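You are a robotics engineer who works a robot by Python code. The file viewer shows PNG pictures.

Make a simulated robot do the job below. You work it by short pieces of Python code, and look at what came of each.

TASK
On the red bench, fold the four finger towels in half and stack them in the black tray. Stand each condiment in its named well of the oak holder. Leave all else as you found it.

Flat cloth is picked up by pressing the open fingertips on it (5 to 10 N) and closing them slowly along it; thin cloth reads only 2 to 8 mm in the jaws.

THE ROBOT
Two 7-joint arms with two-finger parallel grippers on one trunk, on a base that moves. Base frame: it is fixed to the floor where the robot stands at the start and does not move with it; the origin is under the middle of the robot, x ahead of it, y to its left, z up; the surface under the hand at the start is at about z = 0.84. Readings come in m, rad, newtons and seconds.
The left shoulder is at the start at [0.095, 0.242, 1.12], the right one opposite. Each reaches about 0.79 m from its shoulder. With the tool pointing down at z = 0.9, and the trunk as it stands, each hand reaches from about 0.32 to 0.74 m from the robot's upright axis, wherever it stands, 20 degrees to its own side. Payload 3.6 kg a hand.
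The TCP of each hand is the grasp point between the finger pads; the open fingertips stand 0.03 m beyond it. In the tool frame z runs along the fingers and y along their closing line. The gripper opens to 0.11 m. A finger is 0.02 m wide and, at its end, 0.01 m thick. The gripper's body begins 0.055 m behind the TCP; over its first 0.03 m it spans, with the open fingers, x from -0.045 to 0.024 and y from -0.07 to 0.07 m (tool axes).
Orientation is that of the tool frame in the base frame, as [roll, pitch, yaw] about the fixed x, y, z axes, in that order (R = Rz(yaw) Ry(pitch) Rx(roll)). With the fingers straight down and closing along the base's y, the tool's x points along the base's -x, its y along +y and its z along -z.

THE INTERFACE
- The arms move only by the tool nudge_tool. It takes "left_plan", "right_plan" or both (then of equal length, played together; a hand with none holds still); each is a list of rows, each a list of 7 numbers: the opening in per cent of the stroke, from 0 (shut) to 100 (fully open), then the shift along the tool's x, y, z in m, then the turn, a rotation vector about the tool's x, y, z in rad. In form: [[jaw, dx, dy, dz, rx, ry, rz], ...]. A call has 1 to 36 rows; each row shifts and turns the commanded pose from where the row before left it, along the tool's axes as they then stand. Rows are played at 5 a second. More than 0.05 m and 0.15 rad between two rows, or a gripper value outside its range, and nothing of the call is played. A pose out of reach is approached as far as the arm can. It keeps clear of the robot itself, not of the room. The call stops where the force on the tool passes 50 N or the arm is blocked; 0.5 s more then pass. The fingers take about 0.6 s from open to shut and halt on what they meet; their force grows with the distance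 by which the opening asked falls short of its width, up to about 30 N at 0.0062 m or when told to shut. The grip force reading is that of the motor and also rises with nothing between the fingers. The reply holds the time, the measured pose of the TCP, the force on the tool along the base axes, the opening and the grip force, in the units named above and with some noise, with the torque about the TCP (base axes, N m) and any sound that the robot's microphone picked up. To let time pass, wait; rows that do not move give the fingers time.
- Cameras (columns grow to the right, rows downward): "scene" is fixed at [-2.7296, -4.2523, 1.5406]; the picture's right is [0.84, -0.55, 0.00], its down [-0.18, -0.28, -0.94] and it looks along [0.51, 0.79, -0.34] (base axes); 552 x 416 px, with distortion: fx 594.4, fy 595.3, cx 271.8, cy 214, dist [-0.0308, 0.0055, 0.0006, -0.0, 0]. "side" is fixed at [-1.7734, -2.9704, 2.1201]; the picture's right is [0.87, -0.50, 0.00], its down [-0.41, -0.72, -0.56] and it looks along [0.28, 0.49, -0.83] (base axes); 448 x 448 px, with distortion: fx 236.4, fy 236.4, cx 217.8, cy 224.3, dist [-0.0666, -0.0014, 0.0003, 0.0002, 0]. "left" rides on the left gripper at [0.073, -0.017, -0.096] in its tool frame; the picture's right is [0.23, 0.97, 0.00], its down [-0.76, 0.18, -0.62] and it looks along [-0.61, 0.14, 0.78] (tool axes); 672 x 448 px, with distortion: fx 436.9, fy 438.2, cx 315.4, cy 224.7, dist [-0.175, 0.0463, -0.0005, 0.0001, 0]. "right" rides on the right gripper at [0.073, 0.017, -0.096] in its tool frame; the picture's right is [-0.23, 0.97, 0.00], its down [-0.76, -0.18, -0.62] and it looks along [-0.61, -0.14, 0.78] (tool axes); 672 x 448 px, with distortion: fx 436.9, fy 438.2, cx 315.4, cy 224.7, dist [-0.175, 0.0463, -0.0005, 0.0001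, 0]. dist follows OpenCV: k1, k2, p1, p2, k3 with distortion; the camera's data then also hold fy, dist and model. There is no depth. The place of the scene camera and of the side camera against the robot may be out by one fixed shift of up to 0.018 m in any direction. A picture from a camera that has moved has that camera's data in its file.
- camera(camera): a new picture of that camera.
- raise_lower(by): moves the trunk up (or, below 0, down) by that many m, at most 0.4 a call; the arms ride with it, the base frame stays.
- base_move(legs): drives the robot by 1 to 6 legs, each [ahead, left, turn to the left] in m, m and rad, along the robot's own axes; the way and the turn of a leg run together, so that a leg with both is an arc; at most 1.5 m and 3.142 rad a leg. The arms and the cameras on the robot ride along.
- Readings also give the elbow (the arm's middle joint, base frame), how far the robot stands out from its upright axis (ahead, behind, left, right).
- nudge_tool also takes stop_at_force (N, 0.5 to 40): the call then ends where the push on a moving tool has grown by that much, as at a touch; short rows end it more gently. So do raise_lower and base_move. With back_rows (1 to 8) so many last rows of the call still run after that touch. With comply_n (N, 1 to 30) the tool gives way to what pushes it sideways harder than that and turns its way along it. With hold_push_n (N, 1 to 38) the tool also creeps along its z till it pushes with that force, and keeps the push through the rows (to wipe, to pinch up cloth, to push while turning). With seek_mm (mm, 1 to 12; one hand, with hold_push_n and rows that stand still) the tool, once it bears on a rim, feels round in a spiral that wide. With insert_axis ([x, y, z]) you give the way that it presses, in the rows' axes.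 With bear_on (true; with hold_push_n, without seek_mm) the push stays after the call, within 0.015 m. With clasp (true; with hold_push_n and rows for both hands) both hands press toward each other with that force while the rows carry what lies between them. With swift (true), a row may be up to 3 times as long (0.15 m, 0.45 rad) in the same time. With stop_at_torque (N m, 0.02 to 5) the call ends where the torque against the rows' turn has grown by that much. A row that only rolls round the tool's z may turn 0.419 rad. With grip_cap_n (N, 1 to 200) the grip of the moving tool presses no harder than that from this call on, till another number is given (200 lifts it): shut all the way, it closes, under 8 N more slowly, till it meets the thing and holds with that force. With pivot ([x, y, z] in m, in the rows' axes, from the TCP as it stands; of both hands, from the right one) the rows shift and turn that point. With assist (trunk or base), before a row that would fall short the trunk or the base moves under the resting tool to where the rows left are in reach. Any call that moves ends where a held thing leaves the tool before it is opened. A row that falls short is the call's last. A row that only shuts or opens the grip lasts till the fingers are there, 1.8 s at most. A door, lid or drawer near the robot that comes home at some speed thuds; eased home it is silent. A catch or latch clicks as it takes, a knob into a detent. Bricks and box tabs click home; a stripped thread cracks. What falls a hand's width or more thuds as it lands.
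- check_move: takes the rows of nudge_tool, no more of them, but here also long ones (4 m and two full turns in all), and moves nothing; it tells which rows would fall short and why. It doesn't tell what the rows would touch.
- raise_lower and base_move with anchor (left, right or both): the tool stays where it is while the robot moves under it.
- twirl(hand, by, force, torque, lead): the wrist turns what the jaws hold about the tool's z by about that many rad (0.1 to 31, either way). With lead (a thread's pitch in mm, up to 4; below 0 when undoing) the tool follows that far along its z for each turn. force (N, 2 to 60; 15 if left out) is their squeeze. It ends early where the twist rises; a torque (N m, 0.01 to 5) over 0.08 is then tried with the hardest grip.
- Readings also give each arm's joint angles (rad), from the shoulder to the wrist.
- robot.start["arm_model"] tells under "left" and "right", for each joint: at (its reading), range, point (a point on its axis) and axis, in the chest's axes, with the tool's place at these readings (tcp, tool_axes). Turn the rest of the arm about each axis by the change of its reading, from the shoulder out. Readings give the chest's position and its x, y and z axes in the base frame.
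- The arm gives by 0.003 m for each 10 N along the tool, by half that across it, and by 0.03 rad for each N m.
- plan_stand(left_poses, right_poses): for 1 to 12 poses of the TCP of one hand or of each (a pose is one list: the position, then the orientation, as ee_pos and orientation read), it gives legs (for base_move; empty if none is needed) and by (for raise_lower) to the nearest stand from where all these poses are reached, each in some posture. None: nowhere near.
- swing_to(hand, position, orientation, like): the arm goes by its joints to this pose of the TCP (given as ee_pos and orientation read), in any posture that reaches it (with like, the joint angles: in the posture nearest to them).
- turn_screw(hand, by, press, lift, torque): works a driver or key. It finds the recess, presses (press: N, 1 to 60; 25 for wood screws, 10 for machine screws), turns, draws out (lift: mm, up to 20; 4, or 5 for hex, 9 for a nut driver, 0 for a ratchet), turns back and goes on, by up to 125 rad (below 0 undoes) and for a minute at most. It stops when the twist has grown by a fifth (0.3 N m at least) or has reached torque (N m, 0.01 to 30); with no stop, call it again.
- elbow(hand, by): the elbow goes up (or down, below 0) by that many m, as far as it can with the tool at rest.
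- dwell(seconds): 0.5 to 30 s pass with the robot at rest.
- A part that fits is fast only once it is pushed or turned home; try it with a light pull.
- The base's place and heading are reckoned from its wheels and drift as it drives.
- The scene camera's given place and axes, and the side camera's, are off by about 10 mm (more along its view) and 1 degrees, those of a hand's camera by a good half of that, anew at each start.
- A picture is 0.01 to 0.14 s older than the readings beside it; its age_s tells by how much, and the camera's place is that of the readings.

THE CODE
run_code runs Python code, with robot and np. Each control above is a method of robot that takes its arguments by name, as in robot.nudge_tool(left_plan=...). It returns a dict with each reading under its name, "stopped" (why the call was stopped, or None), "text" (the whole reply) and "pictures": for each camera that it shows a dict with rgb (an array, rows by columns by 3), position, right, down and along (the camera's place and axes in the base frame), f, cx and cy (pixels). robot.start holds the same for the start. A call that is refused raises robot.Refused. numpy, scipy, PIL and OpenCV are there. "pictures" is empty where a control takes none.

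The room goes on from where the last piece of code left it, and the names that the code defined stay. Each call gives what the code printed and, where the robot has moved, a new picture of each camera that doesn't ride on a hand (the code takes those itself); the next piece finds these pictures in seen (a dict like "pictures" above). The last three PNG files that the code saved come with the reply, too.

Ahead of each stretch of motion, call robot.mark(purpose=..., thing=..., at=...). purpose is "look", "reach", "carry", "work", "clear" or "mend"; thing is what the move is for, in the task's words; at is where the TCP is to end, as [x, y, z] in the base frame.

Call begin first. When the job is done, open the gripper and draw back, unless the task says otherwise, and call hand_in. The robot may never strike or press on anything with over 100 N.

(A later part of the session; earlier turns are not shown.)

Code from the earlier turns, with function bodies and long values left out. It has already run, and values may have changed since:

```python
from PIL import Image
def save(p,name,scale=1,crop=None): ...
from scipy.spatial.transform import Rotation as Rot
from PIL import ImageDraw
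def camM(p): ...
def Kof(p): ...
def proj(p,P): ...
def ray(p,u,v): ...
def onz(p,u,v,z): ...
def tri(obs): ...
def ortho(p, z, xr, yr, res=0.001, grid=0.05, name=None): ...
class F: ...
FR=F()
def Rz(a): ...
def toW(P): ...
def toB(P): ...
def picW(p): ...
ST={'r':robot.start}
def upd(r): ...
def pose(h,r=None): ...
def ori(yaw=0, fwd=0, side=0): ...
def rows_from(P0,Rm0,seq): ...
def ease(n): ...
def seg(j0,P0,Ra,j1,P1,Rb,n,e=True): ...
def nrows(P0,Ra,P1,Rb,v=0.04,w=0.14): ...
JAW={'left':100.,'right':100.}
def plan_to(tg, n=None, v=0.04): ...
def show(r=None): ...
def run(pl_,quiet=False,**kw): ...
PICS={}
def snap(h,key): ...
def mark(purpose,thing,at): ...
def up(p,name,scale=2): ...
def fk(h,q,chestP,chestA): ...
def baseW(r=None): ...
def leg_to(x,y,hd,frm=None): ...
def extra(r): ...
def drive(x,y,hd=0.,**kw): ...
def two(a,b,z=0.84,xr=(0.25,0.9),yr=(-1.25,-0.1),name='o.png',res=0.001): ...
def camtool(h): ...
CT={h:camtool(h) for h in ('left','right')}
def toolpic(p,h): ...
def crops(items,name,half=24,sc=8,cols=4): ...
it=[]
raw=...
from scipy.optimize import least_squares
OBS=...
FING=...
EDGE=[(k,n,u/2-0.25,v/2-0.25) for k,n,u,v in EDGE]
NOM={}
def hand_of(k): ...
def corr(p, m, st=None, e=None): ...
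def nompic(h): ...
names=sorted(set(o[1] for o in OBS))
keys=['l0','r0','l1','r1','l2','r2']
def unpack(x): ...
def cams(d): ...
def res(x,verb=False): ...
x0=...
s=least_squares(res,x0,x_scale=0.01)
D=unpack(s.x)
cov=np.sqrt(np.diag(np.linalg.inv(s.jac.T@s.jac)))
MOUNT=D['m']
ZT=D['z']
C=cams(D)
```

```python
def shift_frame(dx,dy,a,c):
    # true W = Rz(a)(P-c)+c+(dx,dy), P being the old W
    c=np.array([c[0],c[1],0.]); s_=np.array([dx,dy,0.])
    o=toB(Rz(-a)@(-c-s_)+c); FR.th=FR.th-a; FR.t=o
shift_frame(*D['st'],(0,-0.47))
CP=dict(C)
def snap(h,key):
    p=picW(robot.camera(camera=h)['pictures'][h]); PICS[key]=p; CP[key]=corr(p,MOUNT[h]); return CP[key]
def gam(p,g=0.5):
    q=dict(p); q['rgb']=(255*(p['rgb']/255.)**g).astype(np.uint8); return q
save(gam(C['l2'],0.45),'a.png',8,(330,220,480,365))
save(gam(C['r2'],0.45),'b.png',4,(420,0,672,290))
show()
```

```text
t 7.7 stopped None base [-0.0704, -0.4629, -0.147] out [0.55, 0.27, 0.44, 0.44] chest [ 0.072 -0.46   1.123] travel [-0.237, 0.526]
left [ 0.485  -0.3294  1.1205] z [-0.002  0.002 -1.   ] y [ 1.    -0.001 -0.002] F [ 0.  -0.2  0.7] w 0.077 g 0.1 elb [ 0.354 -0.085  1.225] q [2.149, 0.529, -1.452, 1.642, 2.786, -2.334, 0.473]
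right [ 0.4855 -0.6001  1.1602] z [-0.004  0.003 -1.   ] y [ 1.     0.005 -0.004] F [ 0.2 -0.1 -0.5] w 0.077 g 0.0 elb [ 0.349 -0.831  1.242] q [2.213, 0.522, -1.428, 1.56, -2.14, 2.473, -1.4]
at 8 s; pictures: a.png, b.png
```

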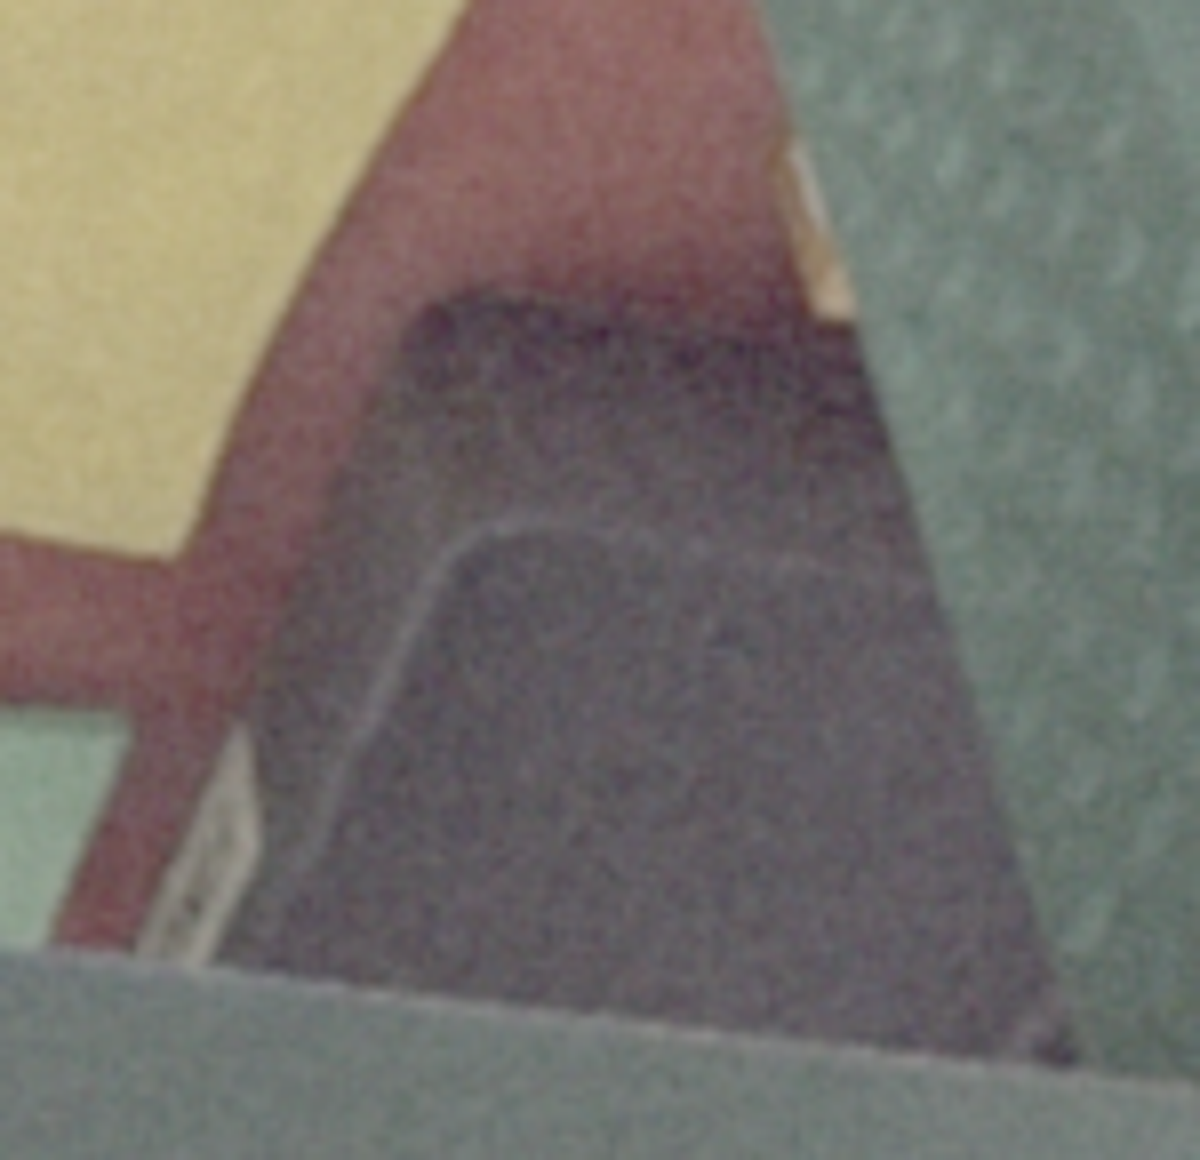

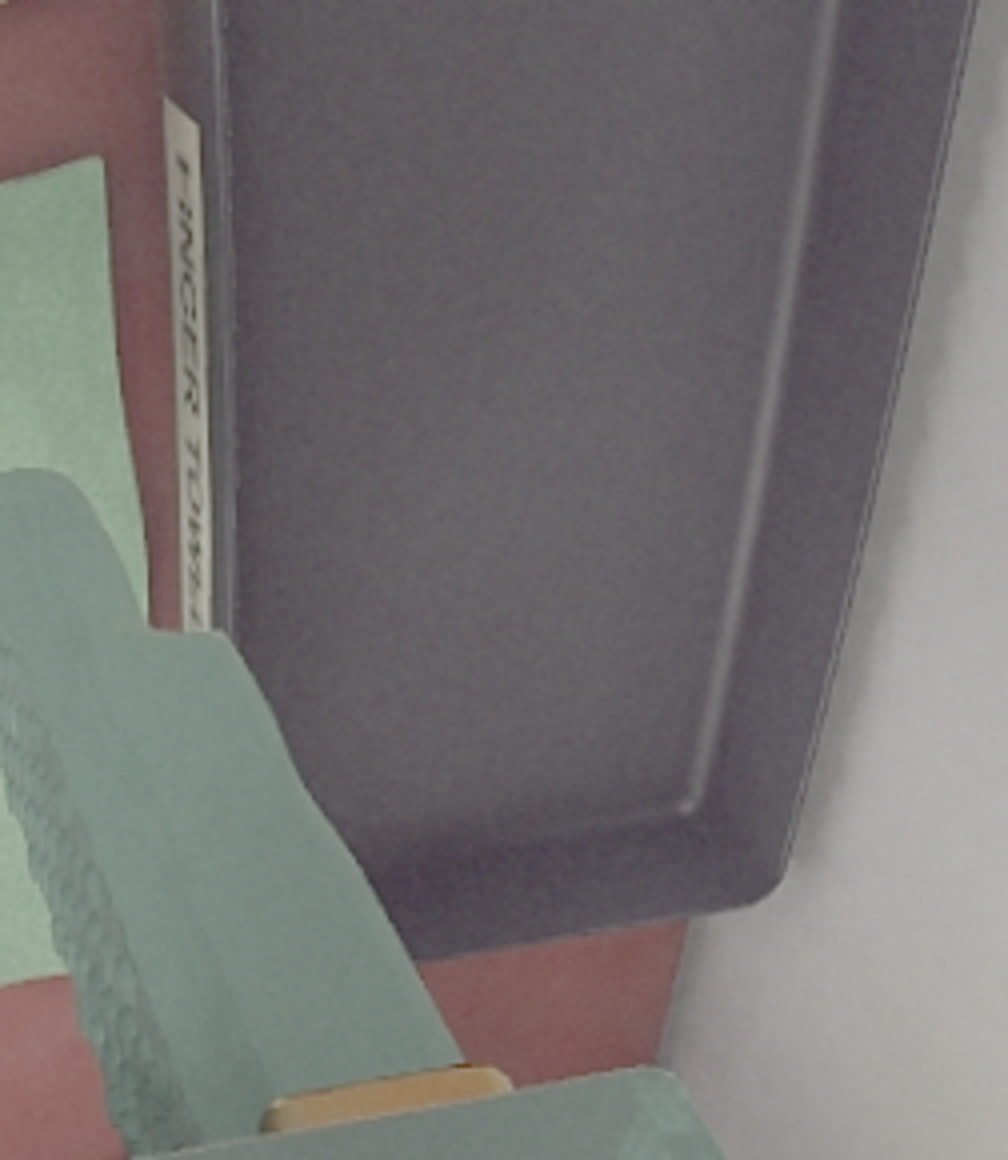

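```python
def L(x,y): return (330+x/8-0.5,220+y/8-0.5)
def Rr(x,y): return (420+x/4-0.5,y/4-0.5)
print('label low',tri([(C['l2'],*L(243,718)),(C['r2'],*Rr(163,94))]))
print('label high',tri([(C['l2'],*L(266,850)),(C['r2'],*Rr(201,122))]))
for z in (0.85,0.855,0.875,0.88,0.885,0.89):
    print(z)
    for nm,c,uv in (('base front',C['l2'],L(330,490)),('base left',C['l2'],L(700,322)),('rim front',C['l2'],L(380,690)),('rim left',C['l2'],L(750,553)),
       ('base front r',C['r2'],Rr(162,50)),('rim front r',C['r2'],Rr(217,50)),('rim front r2',C['r2'],Rr(230,600)),('rim back',C['r2'],Rr(965,50)),('rim back2',C['r2'],Rr(800,820)),('rim right',C['r2'],Rr(600,930)),('floor corner',C['r2'],Rr(690,808)),('floor back',C['r2'],Rr(832,10))):
        print('   ',nm,onz(c,*uv,z))
```

```text
label low (array([ 0.6118, -0.6386,  0.8608]), [array([-0. , -0.1]), array([ 0.1, -0. ])])
label high (array([ 0.6133, -0.6389,  0.8856]), [array([-0.1, -0.1]), array([ 0.2, -0. ])])
0.85
    base front [ 0.6143 -0.5998  0.85  ]
    base left [ 0.6554 -0.5569  0.85  ]
    rim front [ 0.6352 -0.6396  0.85  ]
    rim left [ 0.6802 -0.5991  0.85  ]
    base front r [ 0.6149 -0.6317  0.85  ]
    rim front r [ 0.6275 -0.6337  0.85  ]
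    rim front r2 [ 0.6273 -0.7783  0.85  ]
    rim back [ 0.8128 -0.6592  0.85  ]
    rim back2 [ 0.8128 -0.8902  0.85  ]
    rim right [ 0.7507 -0.9219  0.85  ]
    floor corner [ 0.7736 -0.8777  0.85  ]
    floor back [ 0.7767 -0.6452  0.85  ]
0.855
    base front [ 0.6122 -0.5951  0.855 ]
    base left [ 0.6528 -0.5528  0.855 ]
    rim front [ 0.6329 -0.6344  0.855 ]
    rim left [ 0.6773 -0.5944  0.855 ]
    base front r [ 0.6136 -0.6304  0.855 ]
    rim front r [ 0.6261 -0.6324  0.855 ]
    rim front r2 [ 0.6258 -0.7752  0.855 ]
    rim back [ 0.8091 -0.6576  0.855 ]
    rim back2 [ 0.8091 -0.8858  0.855 ]
    rim right [ 0.7478 -0.9171  0.855 ]
    floor corner [ 0.7703 -0.8735  0.855 ]
    floor back [ 0.7734 -0.6437  0.855 ]
0.875
    base front [ 0.6041 -0.5764  0.875 ]
    base left [ 0.6424 -0.5365  0.875 ]
    rim front [ 0.6236 -0.6134  0.875 ]
    rim left [ 0.6655 -0.5757  0.875 ]
    base front r [ 0.6085 -0.6253  0.875 ]
    rim front r [ 0.6203 -0.6272  0.875 ]
    rim front r2 [ 0.6201 -0.763   0.875 ]
    rim back [ 0.7943 -0.6511  0.875 ]
    rim back2 [ 0.7943 -0.868   0.875 ]
    rim right [ 0.736  -0.8978  0.875 ]
    floor corner [ 0.7575 -0.8563  0.875 ]
    floor back [ 0.7604 -0.638   0.875 ]
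0.88
    base front [ 0.6021 -0.5717  0.88  ]
    base left [ 0.6398 -0.5324  0.88  ]
    rim front [ 0.6213 -0.6082  0.88  ]
    rim left [ 0.6626 -0.571   0.88  ]
    base front r [ 0.6072 -0.624   0.88  ]
    rim front r [ 0.6189 -0.6259  0.88  ]
    rim front r2 [ 0.6186 -0.7599  0.88  ]
    rim back [ 0.7906 -0.6495  0.88  ]
    rim back2 [ 0.7906 -0.8636  0.88  ]
    rim right [ 0.7331 -0.893   0.88  ]
    floor corner [ 0.7542 -0.8521  0.88  ]
    floor back [ 0.7571 -0.6365  0.88  ]
0.885
    base front [ 0.6001 -0.567   0.885 ]
    base left [ 0.6372 -0.5283  0.885 ]
    rim front [ 0.619  -0.6029  0.885 ]
    rim left [ 0.6596 -0.5663  0.885 ]
    base front r [ 0.6059 -0.6227  0.885 ]
    rim front r [ 0.6174 -0.6246  0.885 ]
    rim front r2 [ 0.6172 -0.7568  0.885 ]
    rim back [ 0.7869 -0.6479  0.885 ]
    rim back2 [ 0.7869 -0.8592  0.885 ]
    rim right [ 0.7301 -0.8882  0.885 ]
    floor corner [ 0.751  -0.8478  0.885 ]
    floor back [ 0.7539 -0.6351  0.885 ]
0.89
    base front [ 0.5981 -0.5624  0.89  ]
    base left [ 0.6346 -0.5242  0.89  ]
    rim front [ 0.6167 -0.5977  0.89  ]
    rim left [ 0.6567 -0.5617  0.89  ]
    base front r [ 0.6046 -0.6214  0.89  ]
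    rim front r [ 0.616  -0.6233  0.89  ]
    rim front r2 [ 0.6158 -0.7538  0.89  ]
    rim back [ 0.7832 -0.6463  0.89  ]
    rim back2 [ 0.7832 -0.8547  0.89  ]
    rim right [ 0.7272 -0.8834  0.89  ]
    floor corner [ 0.7478 -0.8435  0.89  ]
    floor back [ 0.7506 -0.6336  0.89  ]
at 8 s; pictures: none, as the robot has not moved
```

```python
q=corr(nompic('right'),MOUNT['right'])
def onx(p,u,v,x):
    d=ray(p,u,v); return p['position']+d*(x-p['position'][0])/d[0]
for uv in ((914,224),(960,216),(985,228),(1027,292),(1070,297),(1120,360),(1225,500)):
    print(uv,onx(q,uv[0]/2,uv[1]/2,0.01)-[0,0.055,0])
def chk(wps,jaw=45):
    # wps: list of (Pl,Rl,Pr,Rr)
    L_=rows_from(*pose('left'),[(jaw,w[0],w[1]) for w in wps]); R_=rows_from(*pose('right'),[(jaw,w[2],w[3]) for w in wps])
    return robot.check_move(left_plan=L_,right_plan=R_)['text']
def both(tx,yc,tz,a,sep=0.165):
    Rm=ori(-90,a); tip=np.array([tx,yc,tz]); P=tip-0.03*Rm[:,2]
    return (P+[0,sep/2,0],Rm,P-[0,sep/2,0],Rm)
for sep in (0.165,0.14,0.12,0.10,0.08):
    print(sep,chk([both(0.474,-0.488,0.95,0,sep),both(0.474,-0.488,0.852,0,sep)]))
for a in (25,35,45):
    print(a,chk([both(0.474,-0.488,0.95,0),both(0.474,-0.488,0.852,0),both(0.474,-0.488,1.03,0),both(0.6,-0.717,1.03,a),both(0.76,-0.717,1.0,a),both(0.76,-0.717,0.95,a),both(0.66,-0.717,0.88,a)]))
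```

```text
(914, 224) [0.01   0.0002 0.0296]
(960, 216) [0.01   0.0077 0.0296]
(985, 228) [0.01   0.0101 0.024 ]
(1027, 292) [0.01   0.0093 0.0035]
(1070, 297) [0.01   0.0142 0.0005]
(1120, 360) [ 0.01    0.0143 -0.0151]
(1225, 500) [ 0.01    0.0144 -0.0405]
0.165 every row is in reach
0.14 every row is in reach
0.12 every row is in reach
0.1 every row is in reach
0.08 left hand would fall short: row 1, 2 (row 1: the arm would meet the other arm; short by 0.026 m and 0.0 rad; another posture of the arm reaches the last pose; with assist the robot looks for a place from which the rows are in reach)
right hand would fall short: row 1, 2 (row 1: the arm would meet the other arm; short by 0.011 m and 0.0 rad; another posture of the arm reaches the last pose; with assist the robot looks for a place from which the rows are in reach)
25 left hand would fall short: row 4, 5, 6, 7 (row 4: joint 2 at its end (1 is at the shoulder); short by 0.022 m and 0.035 rad; no clear posture reaches the last pose from here; it does with the base 0.071 m ahead and -0.071 to the left; it does with the tool turned by [-0.384, -0.314, -0.157] rad about the base axes; with assist the robot looks for a place from which the rows are in reach)
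35 left hand would fall short: row 5, 6, 7 (row 5: joint 2 at its end (1 is at the shoulder); short by 0.162 m and 0.0 rad; no clear posture reaches the last pose from here; it does with the base 0.1 m ahead and 0.0 to the left; it does with the tool turned by [-0.349, -0.314, -0.209] rad about the base axes; with assist the robot looks for a place from which the rows are in reach)
45 left hand would fall short: row 5, 6, 7 (row 5: joint 2 at its end (1 is at the shoulder); short by 0.127 m and 0.0 rad; no clear posture reaches the last pose from here; it does with the base 0.1 m ahead and 0.0 to the left; it does with the tool turned by [-0.157, -0.157, -0.122] rad about the base axes; with assist the robot looks for a place from which the rows are in reach)
at 8 s; pictures: scene, side
```

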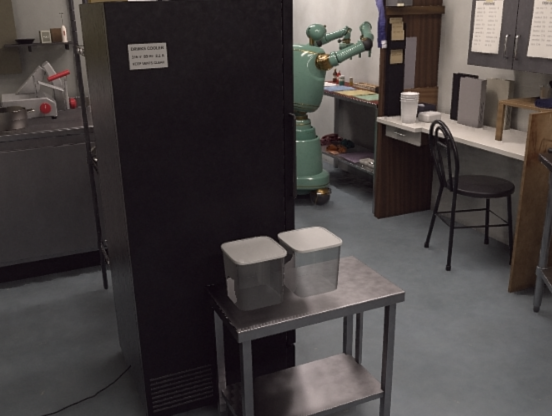

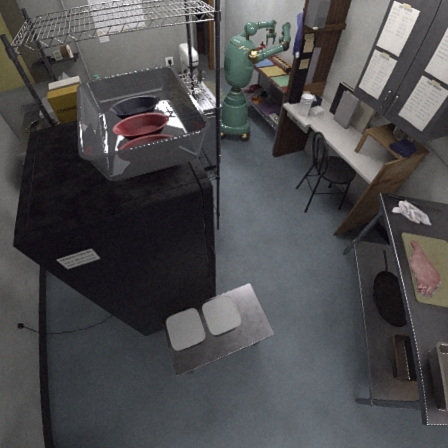

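```python
for dy in (0.06,0.10,0.14):
  for a in (25,35,45):
    yc=-0.717+dy
    print('base',-0.46-dy,a,chk([both(0.474,-0.488+dy,1.03,0),both(0.6,yc,1.03,a),both(0.76,yc,1.0,a),both(0.76,yc,0.95,a),both(0.66,yc,0.88,a)])[:200])
  print('  yellow',chk([both(0.474,-0.488+dy,1.03,0),both(0.474,-0.488+dy,0.852,0)])[:200])
  print('  green',chk([both(0.474,-0.773+dy,1.03,0),both(0.474,-0.773+dy,0.852,0)])[:200])
```

```text
base -0.52 25 left hand would fall short: row 3, 4, 5 (row 3: joint 2 at its end (1 is at the shoulder); short by 0.108 m and 0.0 rad; another posture of the arm reaches the last pose; with assist the robot looks f
base -0.52 35 left hand would fall short: row 3, 4, 5 (row 3: joint 2 at its end (1 is at the shoulder); short by 0.069 m and 0.0 rad; another posture of the arm reaches the last pose; with assist the robot looks f
base -0.52 45 left hand would fall short: row 3, 4 (row 3: joint 2 at its end (1 is at the shoulder); short by 0.035 m and 0.0 rad; another posture of the arm reaches the last pose; with assist the robot looks for 
  yellow every row is in reach
  green every row is in reach
base -0.56 25 left hand would fall short: row 3, 4, 5 (row 3: joint 2 at its end (1 is at the shoulder); short by 0.072 m and 0.0 rad; another posture of the arm reaches the last pose; with assist the robot looks f
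base -0.56 35 left hand would fall short: row 3, 4 (row 3: joint 2 at its end (1 is at the shoulder); short by 0.034 m and 0.0 rad; another posture of the arm reaches the last pose; with assist the robot looks for 
base -0.56 45 every row is in reach
  yellow every row is in reach
  green every row is in reach
base -0.6000000000000001 25 left hand would fall short: row 3, 4, 5 (row 3: joint 2 at its end (1 is at the shoulder); short by 0.048 m and 0.0 rad; another posture of the arm reaches the last pose; with assist the robot looks f
base -0.6000000000000001 35 left hand would fall short: row 3, 4 (row 3: joint 2 at its end (1 is at the shoulder); short by 0.01 m and 0.0 rad; another posture of the arm reaches the last pose; with assist the robot looks for a
base -0.6000000000000001 45 every row is in reach
  yellow every row is in reach
  green every row is in reach
at 8 s; pictures: scene, side
```

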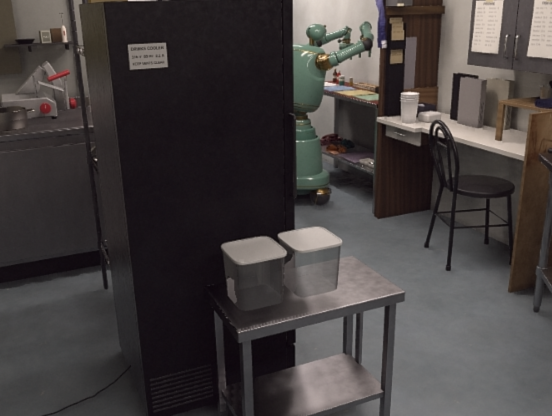

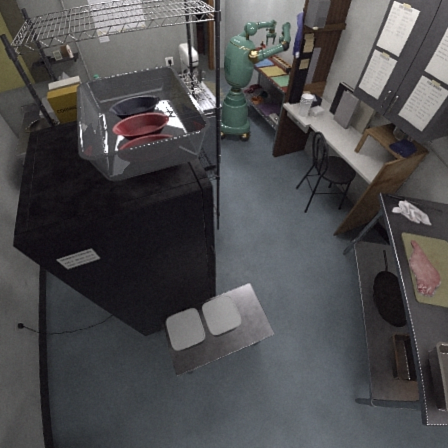

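```python
def virt(w,b):
    c=baseW(); Rv=Rz(c[2]-b[2]); f=lambda P:Rv@(np.asarray(P)-[b[0],b[1],0])+[c[0],c[1],0]
    return (f(w[0]),Rv@w[1],f(w[2]),Rv@w[3])
def elbow_worst(b,P,Rm,zs=1.12):
    S=Rz(b[2])@np.array([0.1,-0.242,0])+[b[0],b[1],zs]; Wp=P-0.19*Rm[:,2]
    d=np.linalg.norm(Wp-S); u=(Wp-S)/d; l1,l2=0.313,0.29; a=(l1*l1-l2*l2+d*d)/(2*d); rr=np.sqrt(max(l1*l1-a*a,0))
    n=np.cross(u,[0,0,1.]); n/=np.linalg.norm(n); return S+a*u+rr*n
for b in ((0,-0.56,np.radians(-8)),(0,-0.59,np.radians(-8)),(0.0,-0.62,np.radians(-8))):
  print(b)
  for a in (30,40):
    yc=-0.717
    W_=[both(0.474,-0.488,1.03,0),both(0.6,yc,1.03,a),both(0.765,yc,1.0,a),both(0.765,yc,0.95,a),both(0.66,yc,0.88,a)]
    print('  ',a,chk([virt(w,b) for w in W_])[:160],elbow_worst(b,*W_[-1][2:]))
  for nm,yc in (('yellow',-0.488),('green',-0.773)):
    W_=[both(0.474,yc,1.03,0),both(0.474,yc,0.852,0)]
    print('  ',nm,chk([virt(w,b) for w in W_])[:160],elbow_worst(b,*W_[-1][2:]))
```

```text
(0, -0.56, np.float64(-0.13962634015954636))
   30 left hand would fall short: row 3, 4 (row 3: the arm is stretched; short by 0.01 m and 0.0 rad; another posture of the arm reaches the last pose; with assist th [ 0.327  -0.9834  1.0938]
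   40 every row is in reach [ 0.3129 -1.0012  1.0819]
   yellow every row is in reach [ 0.376  -0.8425  1.0945]
   green every row is in reach [ 0.2639 -1.0541  1.0941]
(0, -0.59, np.float64(-0.13962634015954636))
   30 every row is in reach [ 0.3377 -0.9956  1.0938]
   40 every row is in reach [ 0.3255 -1.0133  1.0819]
   yellow every row is in reach [ 0.3773 -0.843   1.0946]
   green every row is in reach [ 0.28   -1.0699  1.094 ]
(0.0, -0.62, np.float64(-0.13962634015954636))
   30 every row is in reach [ 0.3477 -1.006   1.0938]
   40 every row is in reach [ 0.3375 -1.0235  1.082 ]
   yellow every row is in reach [ 0.3758 -0.8424  1.0947]
   green every row is in reach [ 0.2961 -1.0835  1.094 ]
at 8 s; pictures: scene, side
```

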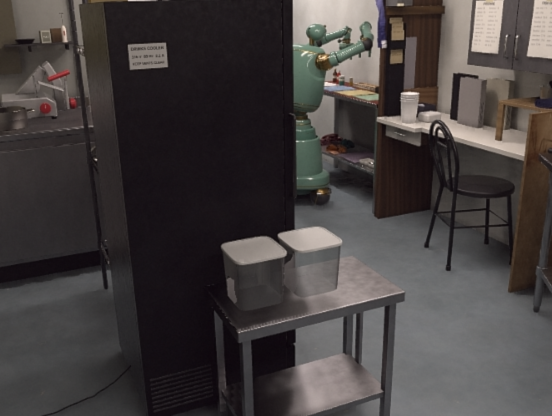

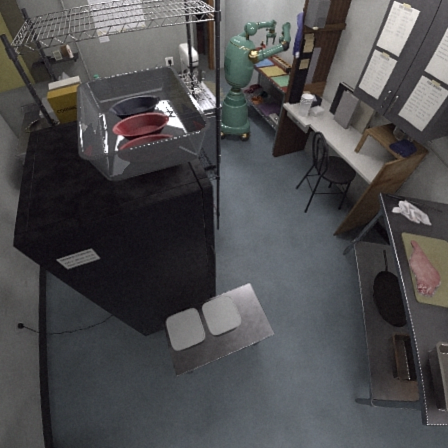

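```python
mark('reach','green finger towel',[0.46,-0.78,1.16])
drive(0.0,-0.572,np.radians(-8))
a=snap('left','l3'); b=snap('right','r3')
up(a,'a.png'); up(b,'b.png'); two(a,b,z=ZT+0.004,yr=(-1.3,-0.4))
```

```text
t 13.1 stopped None base [-0.086, -0.5758, -0.29] out [0.55, 0.29, 0.44, 0.44] chest [ 0.073 -0.584  1.124] travel [-0.237, 0.526]
left [ 0.5    -0.5134  1.1207] z [-0.002  0.    -1.   ] y [ 0.99  -0.144 -0.002] F [ 0.  -0.1  0.4] w 0.077 g 0.0 elb [ 0.405 -0.253  1.225] q [2.149, 0.527, -1.452, 1.642, 2.786, -2.334, 0.473]
right [ 0.4618 -0.7814  1.1604] z [-0.003  0.003 -1.   ] y [ 0.99  -0.139 -0.004] F [ 0.  -0.2 -0.1] w 0.077 g 0.1 elb [ 0.294 -0.991  1.242] q [2.213, 0.522, -1.428, 1.56, -2.14, 2.473, -1.4]
  >> []
baseW [-0.0017 -0.5747 -0.1419]
at 13 s; pictures: scene, side, a.png, b.png, o.png
```

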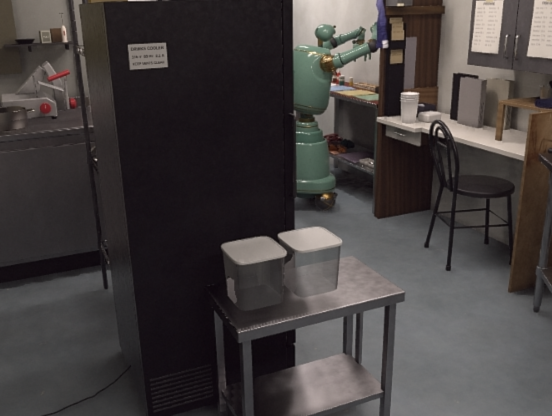

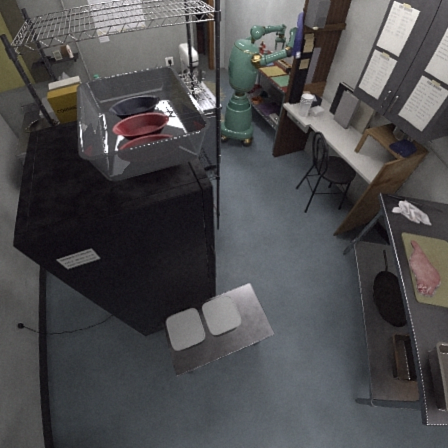

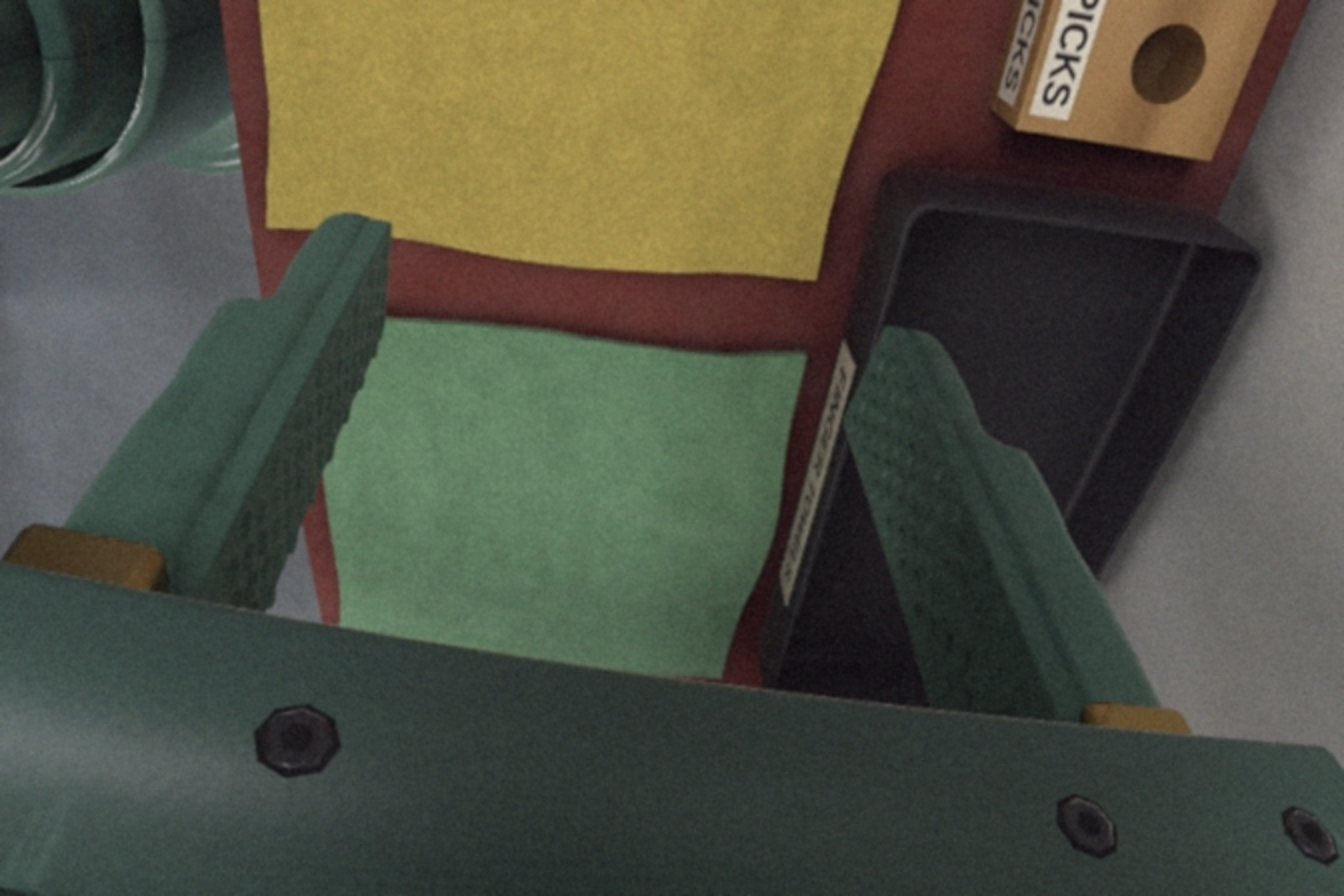

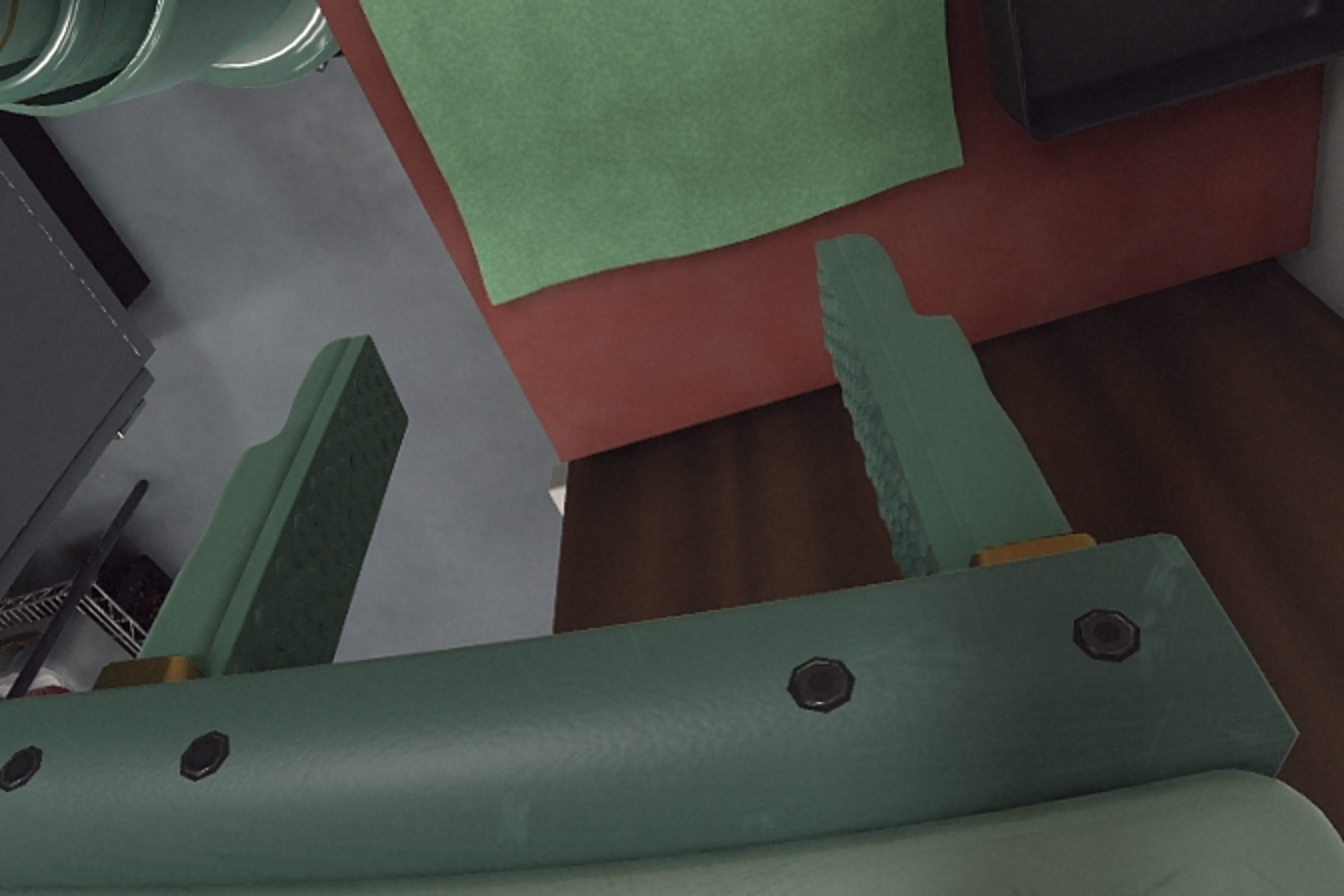

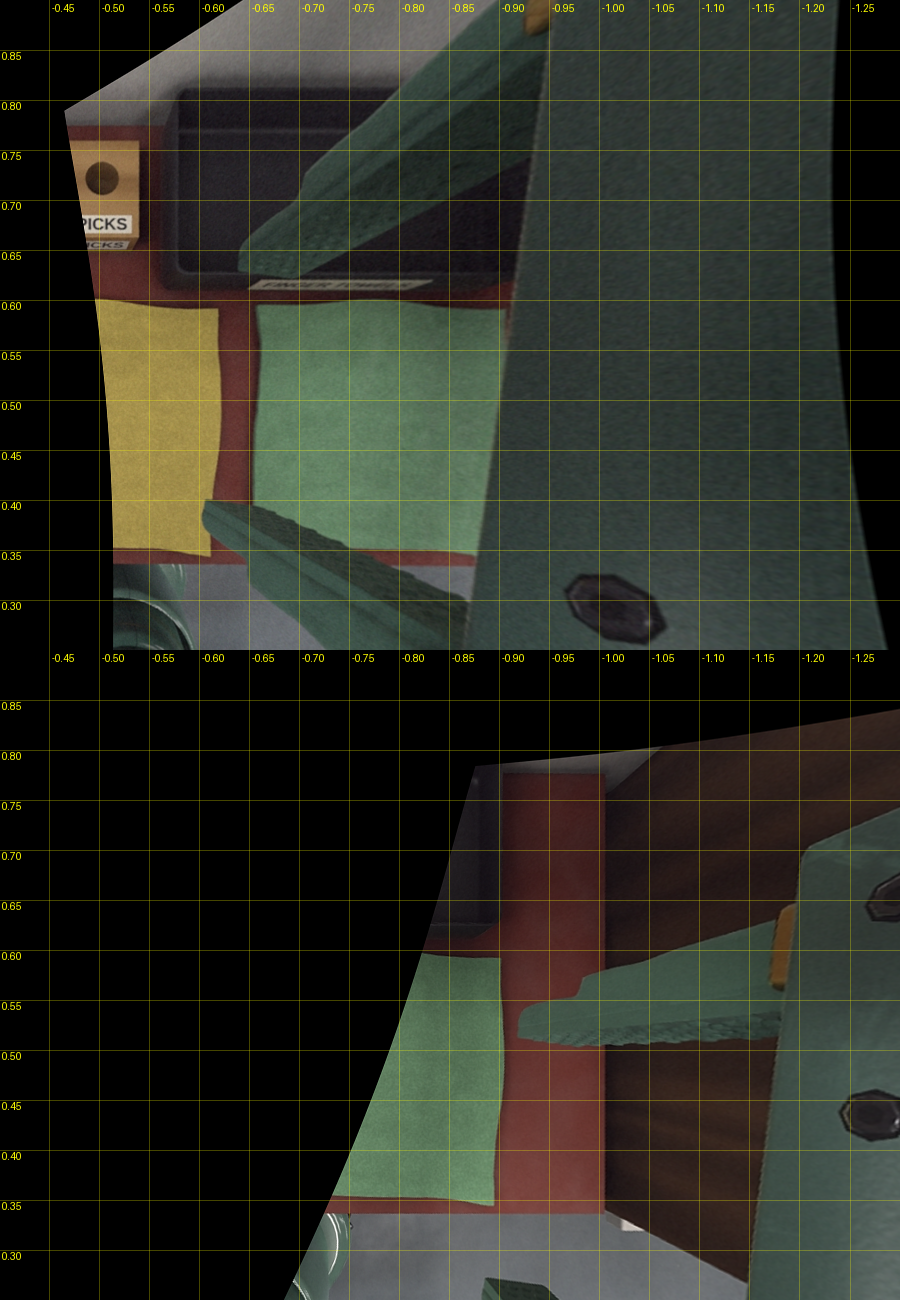

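```python
print('desk',tri([(CP['r2'],525/2,625/2),(CP['r3'],549/2,490/2)]))
p=CP['r3']; print('cam',p['position'])
for uv in ((569,463),(554,632),(1277,259),(1344,318),(1309,247),(562,462)):
    X=onz(p,uv[0]/2,uv[1]/2,0.85); d=X-p['position']
    print(uv,X,[np.round(p['position']+d*(y-p['position'][1])/d[1],3) for y in (-1.03,-1.06,-1.09)])
a=Image.fromarray(seen['scene']['rgb']).crop((310,0,410,150)).resize((700,1050),Image.BICUBIC)
b=Image.fromarray(seen['side']['rgb']).crop((250,5,320,110)).resize((700,1050),Image.BICUBIC)
c=Image.new('RGB',(1400,1050)); c.paste(a,(0,0)); c.paste(b,(700,0)); c.save('fix.png')
save(gam(CP['r3'],0.6),'a.png',8,(240,200,340,330))
```

```text
desk (array([ 0.2728, -1.1102,  0.7381]), [array([-1.1,  0.5]), array([ 1.2, -0.6])])
cam [ 0.4965 -0.7115  1.2594]
(569, 463) [ 0.3393 -1.0094  0.85  ] [array([ 0.328, -1.03 ,  0.822]), array([ 0.313, -1.06 ,  0.781]), array([ 0.297, -1.09 ,  0.739])]
(554, 632) [ 0.2667 -1.1505  0.85  ] [array([ 0.33 , -1.03 ,  0.962]), array([ 0.314, -1.06 ,  0.934]), array([ 0.298, -1.09 ,  0.906])]
(1277, 259) [ 0.7613 -1.0108  0.85  ] [array([ 0.778, -1.03 ,  0.824]), array([ 0.805, -1.06 ,  0.783]), array([ 0.831, -1.09 ,  0.742])]
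(1344, 318) [ 0.8081 -1.0657  0.85  ] [array([ 0.777, -1.03 ,  0.891]), array([ 0.803, -1.06 ,  0.857]), array([ 0.829, -1.09 ,  0.822])]
(1309, 247) [ 0.7803 -1.009   0.85  ] [array([ 0.8  , -1.03 ,  0.821]), array([ 0.829, -1.06 ,  0.78 ]), array([ 0.858, -1.09 ,  0.739])]
(562, 462) [ 0.3356 -1.0073  0.85  ] [array([ 0.323, -1.03 ,  0.819]), array([ 0.307, -1.06 ,  0.777]), array([ 0.291, -1.09 ,  0.735])]
at 13 s; pictures: fix.png, a.png
```

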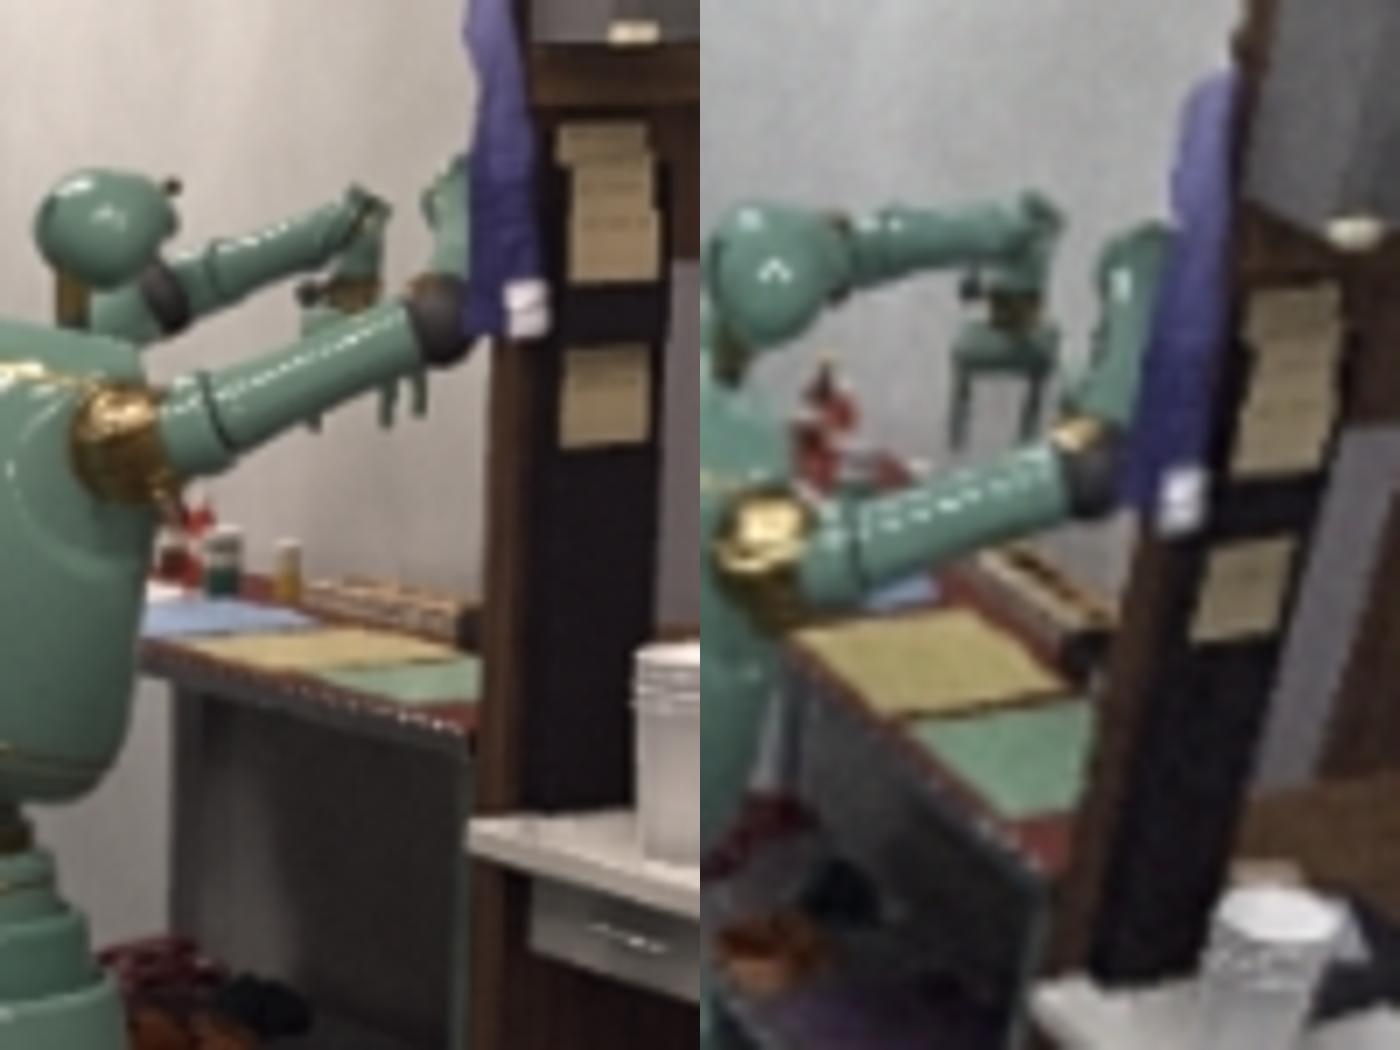

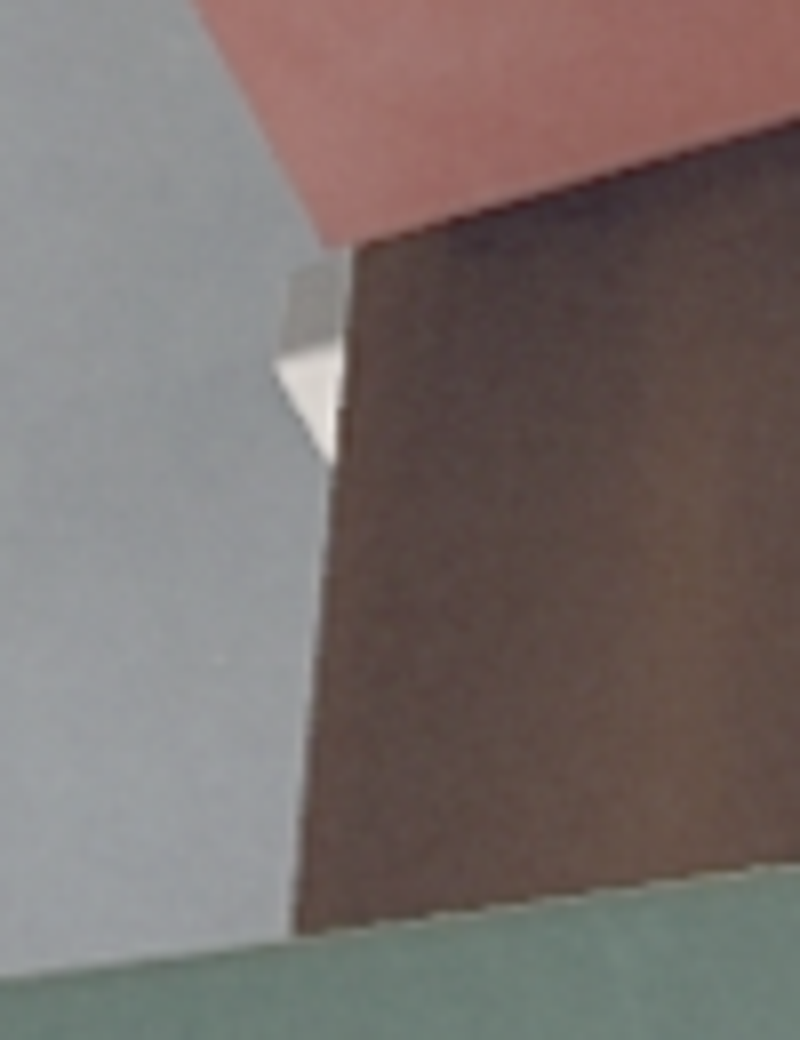

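```python
def fkW(h,q,r=None):
    r=r or ST['r']
    return fk(h,q,toW(r['chest position']),np.array(r['chest axes'])@Rz(FR.th))
def swivel(pts):
    S,E,Wp=pts[1],pts[3],pts[5]; u=(Wp-S)/np.linalg.norm(Wp-S); n=np.cross(u,[0,0,1.]); n/=np.linalg.norm(n); v=np.cross(n,u); e=E-S
    return np.degrees(np.arctan2(e@v,abs(e@n)))
def ik(h,P,Rm,q0,sw=None):
    def f(q):
        pts,t,A=fkW(h,q); o=list((t-P)*100)+list(Rot.from_matrix(A@Rm.T).as_rotvec()*30)
        o+=[(swivel(pts)-sw)*0.1] if sw is not None else list((q-q0)*0.01)
        return o
    s=least_squares(f,q0); return s.x,s.cost
q0=np.array(ST['r']['right_joint angles']); print(swivel(fkW('right',q0)[0]))
for sw in (0,30,45,60):
    q=q0
    for nm,w in (('now',(0,0)+pose('right')),('green',both(0.472,-0.777,0.852,0,0.15)),('lift',both(0.472,-0.777,1.02,0,0.15)),('tray',both(0.765,-0.717,1.0,40,0.15)),('tray2',both(0.66,-0.717,0.88,40,0.15))):
        q,c=ik('right',w[2],w[3],q,sw); print(sw,nm,np.round(q,2),round(c,4),np.round(fkW('right',q)[0][3],3))
```

```text
-0.12345595917340323
0 now [ 2.21  0.52 -1.43  1.56 -2.14  2.47 -1.4 ] 0.0 [ 0.294 -0.991  1.243]
0 green [ 1.68  0.78 -1.58  1.81 -2.23  1.82 -1.25] 0.0 [ 0.268 -1.057  1.094]
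0 lift [ 2.04  0.75 -1.54  1.74 -2.1   2.17 -1.46] 0.0 [ 0.268 -1.049  1.184]
0 tray [ 1.86  0.22 -1.55  0.87 -2.25  1.23 -1.31] 0.0 [ 0.359 -0.908  1.145]
0 tray2 [ 1.65  0.53 -1.61  1.56 -2.64  1.26 -0.83] 0.0 [ 0.317 -0.997  1.082]
30 now [ 2.61  0.47 -2.01  1.56 -1.48  1.94 -1.27] 0.0 [ 0.245 -0.971  1.325]
30 green [ 2.17  0.64 -2.26  1.81 -1.7   1.27 -1.07] 0.0 [ 0.282 -1.028  1.202]
30 lift [ 2.52  0.63 -2.21  1.74 -1.5   1.63 -1.34] 0.0 [ 0.24  -1.019  1.285]
30 tray [ 2.07  0.17 -2.07  0.87 -1.71  0.96 -1.19] 0.0 [ 0.354 -0.895  1.195]
30 tray2 [ 2.03  0.42 -2.17  1.56 -2.34  0.89 -0.44] 0.0 [ 0.33  -0.971  1.176]
45 now [ 2.77  0.37 -2.27  1.56 -1.21  1.76 -1.32] 0.0 [ 0.222 -0.943  1.359]
45 green [ 2.33  0.5  -2.51  1.81 -1.42  1.03 -1.07] 0.0 [ 0.29  -0.994  1.246]
45 lift [ 2.68  0.5  -2.47  1.74 -1.22  1.41 -1.39] 0.0 [ 0.23  -0.985  1.327]
45 tray [ 2.16  0.1  -2.32  0.87 -1.4   0.83 -1.2 ] 0.0 [ 0.351 -0.879  1.215]
45 tray2 [ 2.17  0.3  -2.42  1.56 -2.21  0.69 -0.24] 0.0 [ 0.334 -0.94   1.215]
60 now [ 2.9   0.24 -2.5   1.56 -0.94  1.62 -1.43] 0.0 [ 0.203 -0.906  1.386]
60 green [ 2.44  0.33 -2.73  1.81 -1.09  0.81 -1.16] 0.0 [ 0.296 -0.95   1.281]
60 lift [ 2.79  0.34 -2.7   1.74 -0.93  1.25 -1.51] 0.0 [ 0.224 -0.941  1.359]
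60 tray [ 2.22  0.02 -2.57  0.87 -1.06  0.71 -1.26] 0.0 [ 0.349 -0.858  1.231]
60 tray2 [ 2.28  0.16 -2.63  1.56 -2.13  0.49 -0.01] 0.0 [ 0.335 -0.901  1.244]
at 13 s; pictures: none, as the robot has not moved
```

```python
for k,n,u,v in (('l3','yBR',818,280),('l3','yFR',266,228),('l3','gBL',807,353),('r3','gFR',493,305),('r3','gBR',963,165)):
    print(n,onz(CP[k],u/2-0.25,v/2-0.25,ZT+0.004),D['P'].get(n))
from scipy.interpolate import PchipInterpolator
def path(h,wps,n,jaws=None,times=None,start=None):
    # smooth path through waypoints [(P,R),...], eased; returns n rows
    P0,Ra=start or pose(h); Ps=np.array([P0]+[w[0] for w in wps]); Rs=[Ra]+[w[1] for w in wps]
    if times is None:
        d=[max(np.linalg.norm(Ps[i+1]-Ps[i]),0.3*Rot.from_matrix(Rs[i].T@Rs[i+1]).magnitude(),1e-3) for i in range(len(wps))]; times=np.r_[0,np.cumsum(d)]/sum(d)
    rv=np.array([Rot.from_matrix(x@Ra.T).as_rotvec() for x in Rs])
    fp=PchipInterpolator(times,Ps); fr=PchipInterpolator(times,rv)
    js=[JAW[h]]+list(jaws if jaws is not None else [JAW[h]]*len(wps))
    return rows_from(P0,Ra,[(np.interp(t,times,js),fp(t),Rot.from_rotvec(fr(t)).as_matrix()@Ra) for t in np.clip(ease(n),0,1)])
def rowmax(rows):
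    a=np.array(rows); return round(float(np.linalg.norm(a[:,1:4],axis=1).max()),4),round(float(np.linalg.norm(a[:,4:],axis=1).max()),4)
def path2(W_,n,jaws=None,times=None):
    if times is None:
        d=[]; pl_,pr_=pose('left'),pose('right')
        for w in W_:
            d.append(max(np.linalg.norm(w[0]-pl_[0]),np.linalg.norm(w[2]-pr_[0]),0.3*Rot.from_matrix(pr_[1].T@w[3]).magnitude(),1e-3)); pl_,pr_=w[:2],w[2:]
        times=np.r_[0,np.cumsum(d)]/sum(d)
    P={'left_plan':path('left',[w[:2] for w in W_],n,jaws,times),'right_plan':path('right',[w[2:] for w in W_],n,jaws,times)}
    print('row max',rowmax(P['left_plan']),rowmax(P['right_plan'])); return P
def safe(P,**kw):
    c=robot.check_move(**P)['text']
    if not c.startswith('every'): print('NOT RUN:',c); return None
    return run(P,**kw)
def pair(xl,yl,xr,yr,tz):
    yaw=-90+np.degrees(np.arctan2(-(xl-xr),yl-yr)); Rm=ori(yaw)
    return (np.array([xl,yl,tz+0.03]),Rm,np.array([xr,yr,tz+0.03]),Rm)
Y=lambda tz:pair(0.4745,-0.416,0.4715,-0.570,tz)
mark('reach','yellow finger towel',Y(0.87)[2])
P=path2([Y(0.95),Y(0.872)],14,[45,45])
if safe(P):
    a=snap('left','l4'); b=snap('right','r4')
    up(a,'a.png'); up(b,'b.png'); two(a,b,z=ZT+0.004,xr=(0.3,0.7),yr=(-0.8,-0.3),res=0.0007)
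```

```text
yBR [ 0.5929 -0.6175  0.854 ] [ 0.5945 -0.615 ]
yFR [ 0.3436 -0.6104  0.854 ] [ 0.3456 -0.6066]
gBL [ 0.5956 -0.6561  0.854 ] [ 0.5986 -0.6527]
gFR [ 0.345  -0.8934  0.854 ] [ 0.345  -0.8927]
gBR [ 0.5924 -0.9008  0.854 ] None
row max (0.0233, 0.0175) (0.0342, 0.0168)
t 16.8 stopped None base [-0.086, -0.5757, -0.29] out [0.53, 0.29, 0.54, 0.3] chest [ 0.073 -0.584  1.123] travel [-0.237, 0.526]
left [ 0.4737 -0.4152  0.902 ] z [-0.001 -0.001 -1.   ] y [ 1.    -0.016 -0.001] F [ 0.2 -0.3  0.7] w 0.0504 g 0.1 elb [ 0.364 -0.147  1.079] q [1.567, 0.922, -1.401, 2.077, 2.114, -1.993, 0.353]
right [ 0.4717 -0.5693  0.9017] z [-0.006 -0.002 -1.   ] y [ 1.    -0.025 -0.006] F [-0.   0.1 -0.3] w 0.0499 g 0.0 elb [ 0.367 -0.838  1.077] q [1.637, -0.005, -1.484, 1.449, -2.393, 2.014, -0.915]
  >> ["left joints allow a turn about the tool's z of: [3.84, -2.793]", "right joints allow a turn about the tool's z of: [4.189, -2.269]"]
at 17 s; pictures: scene, side, a.png, b.png, o.png
```

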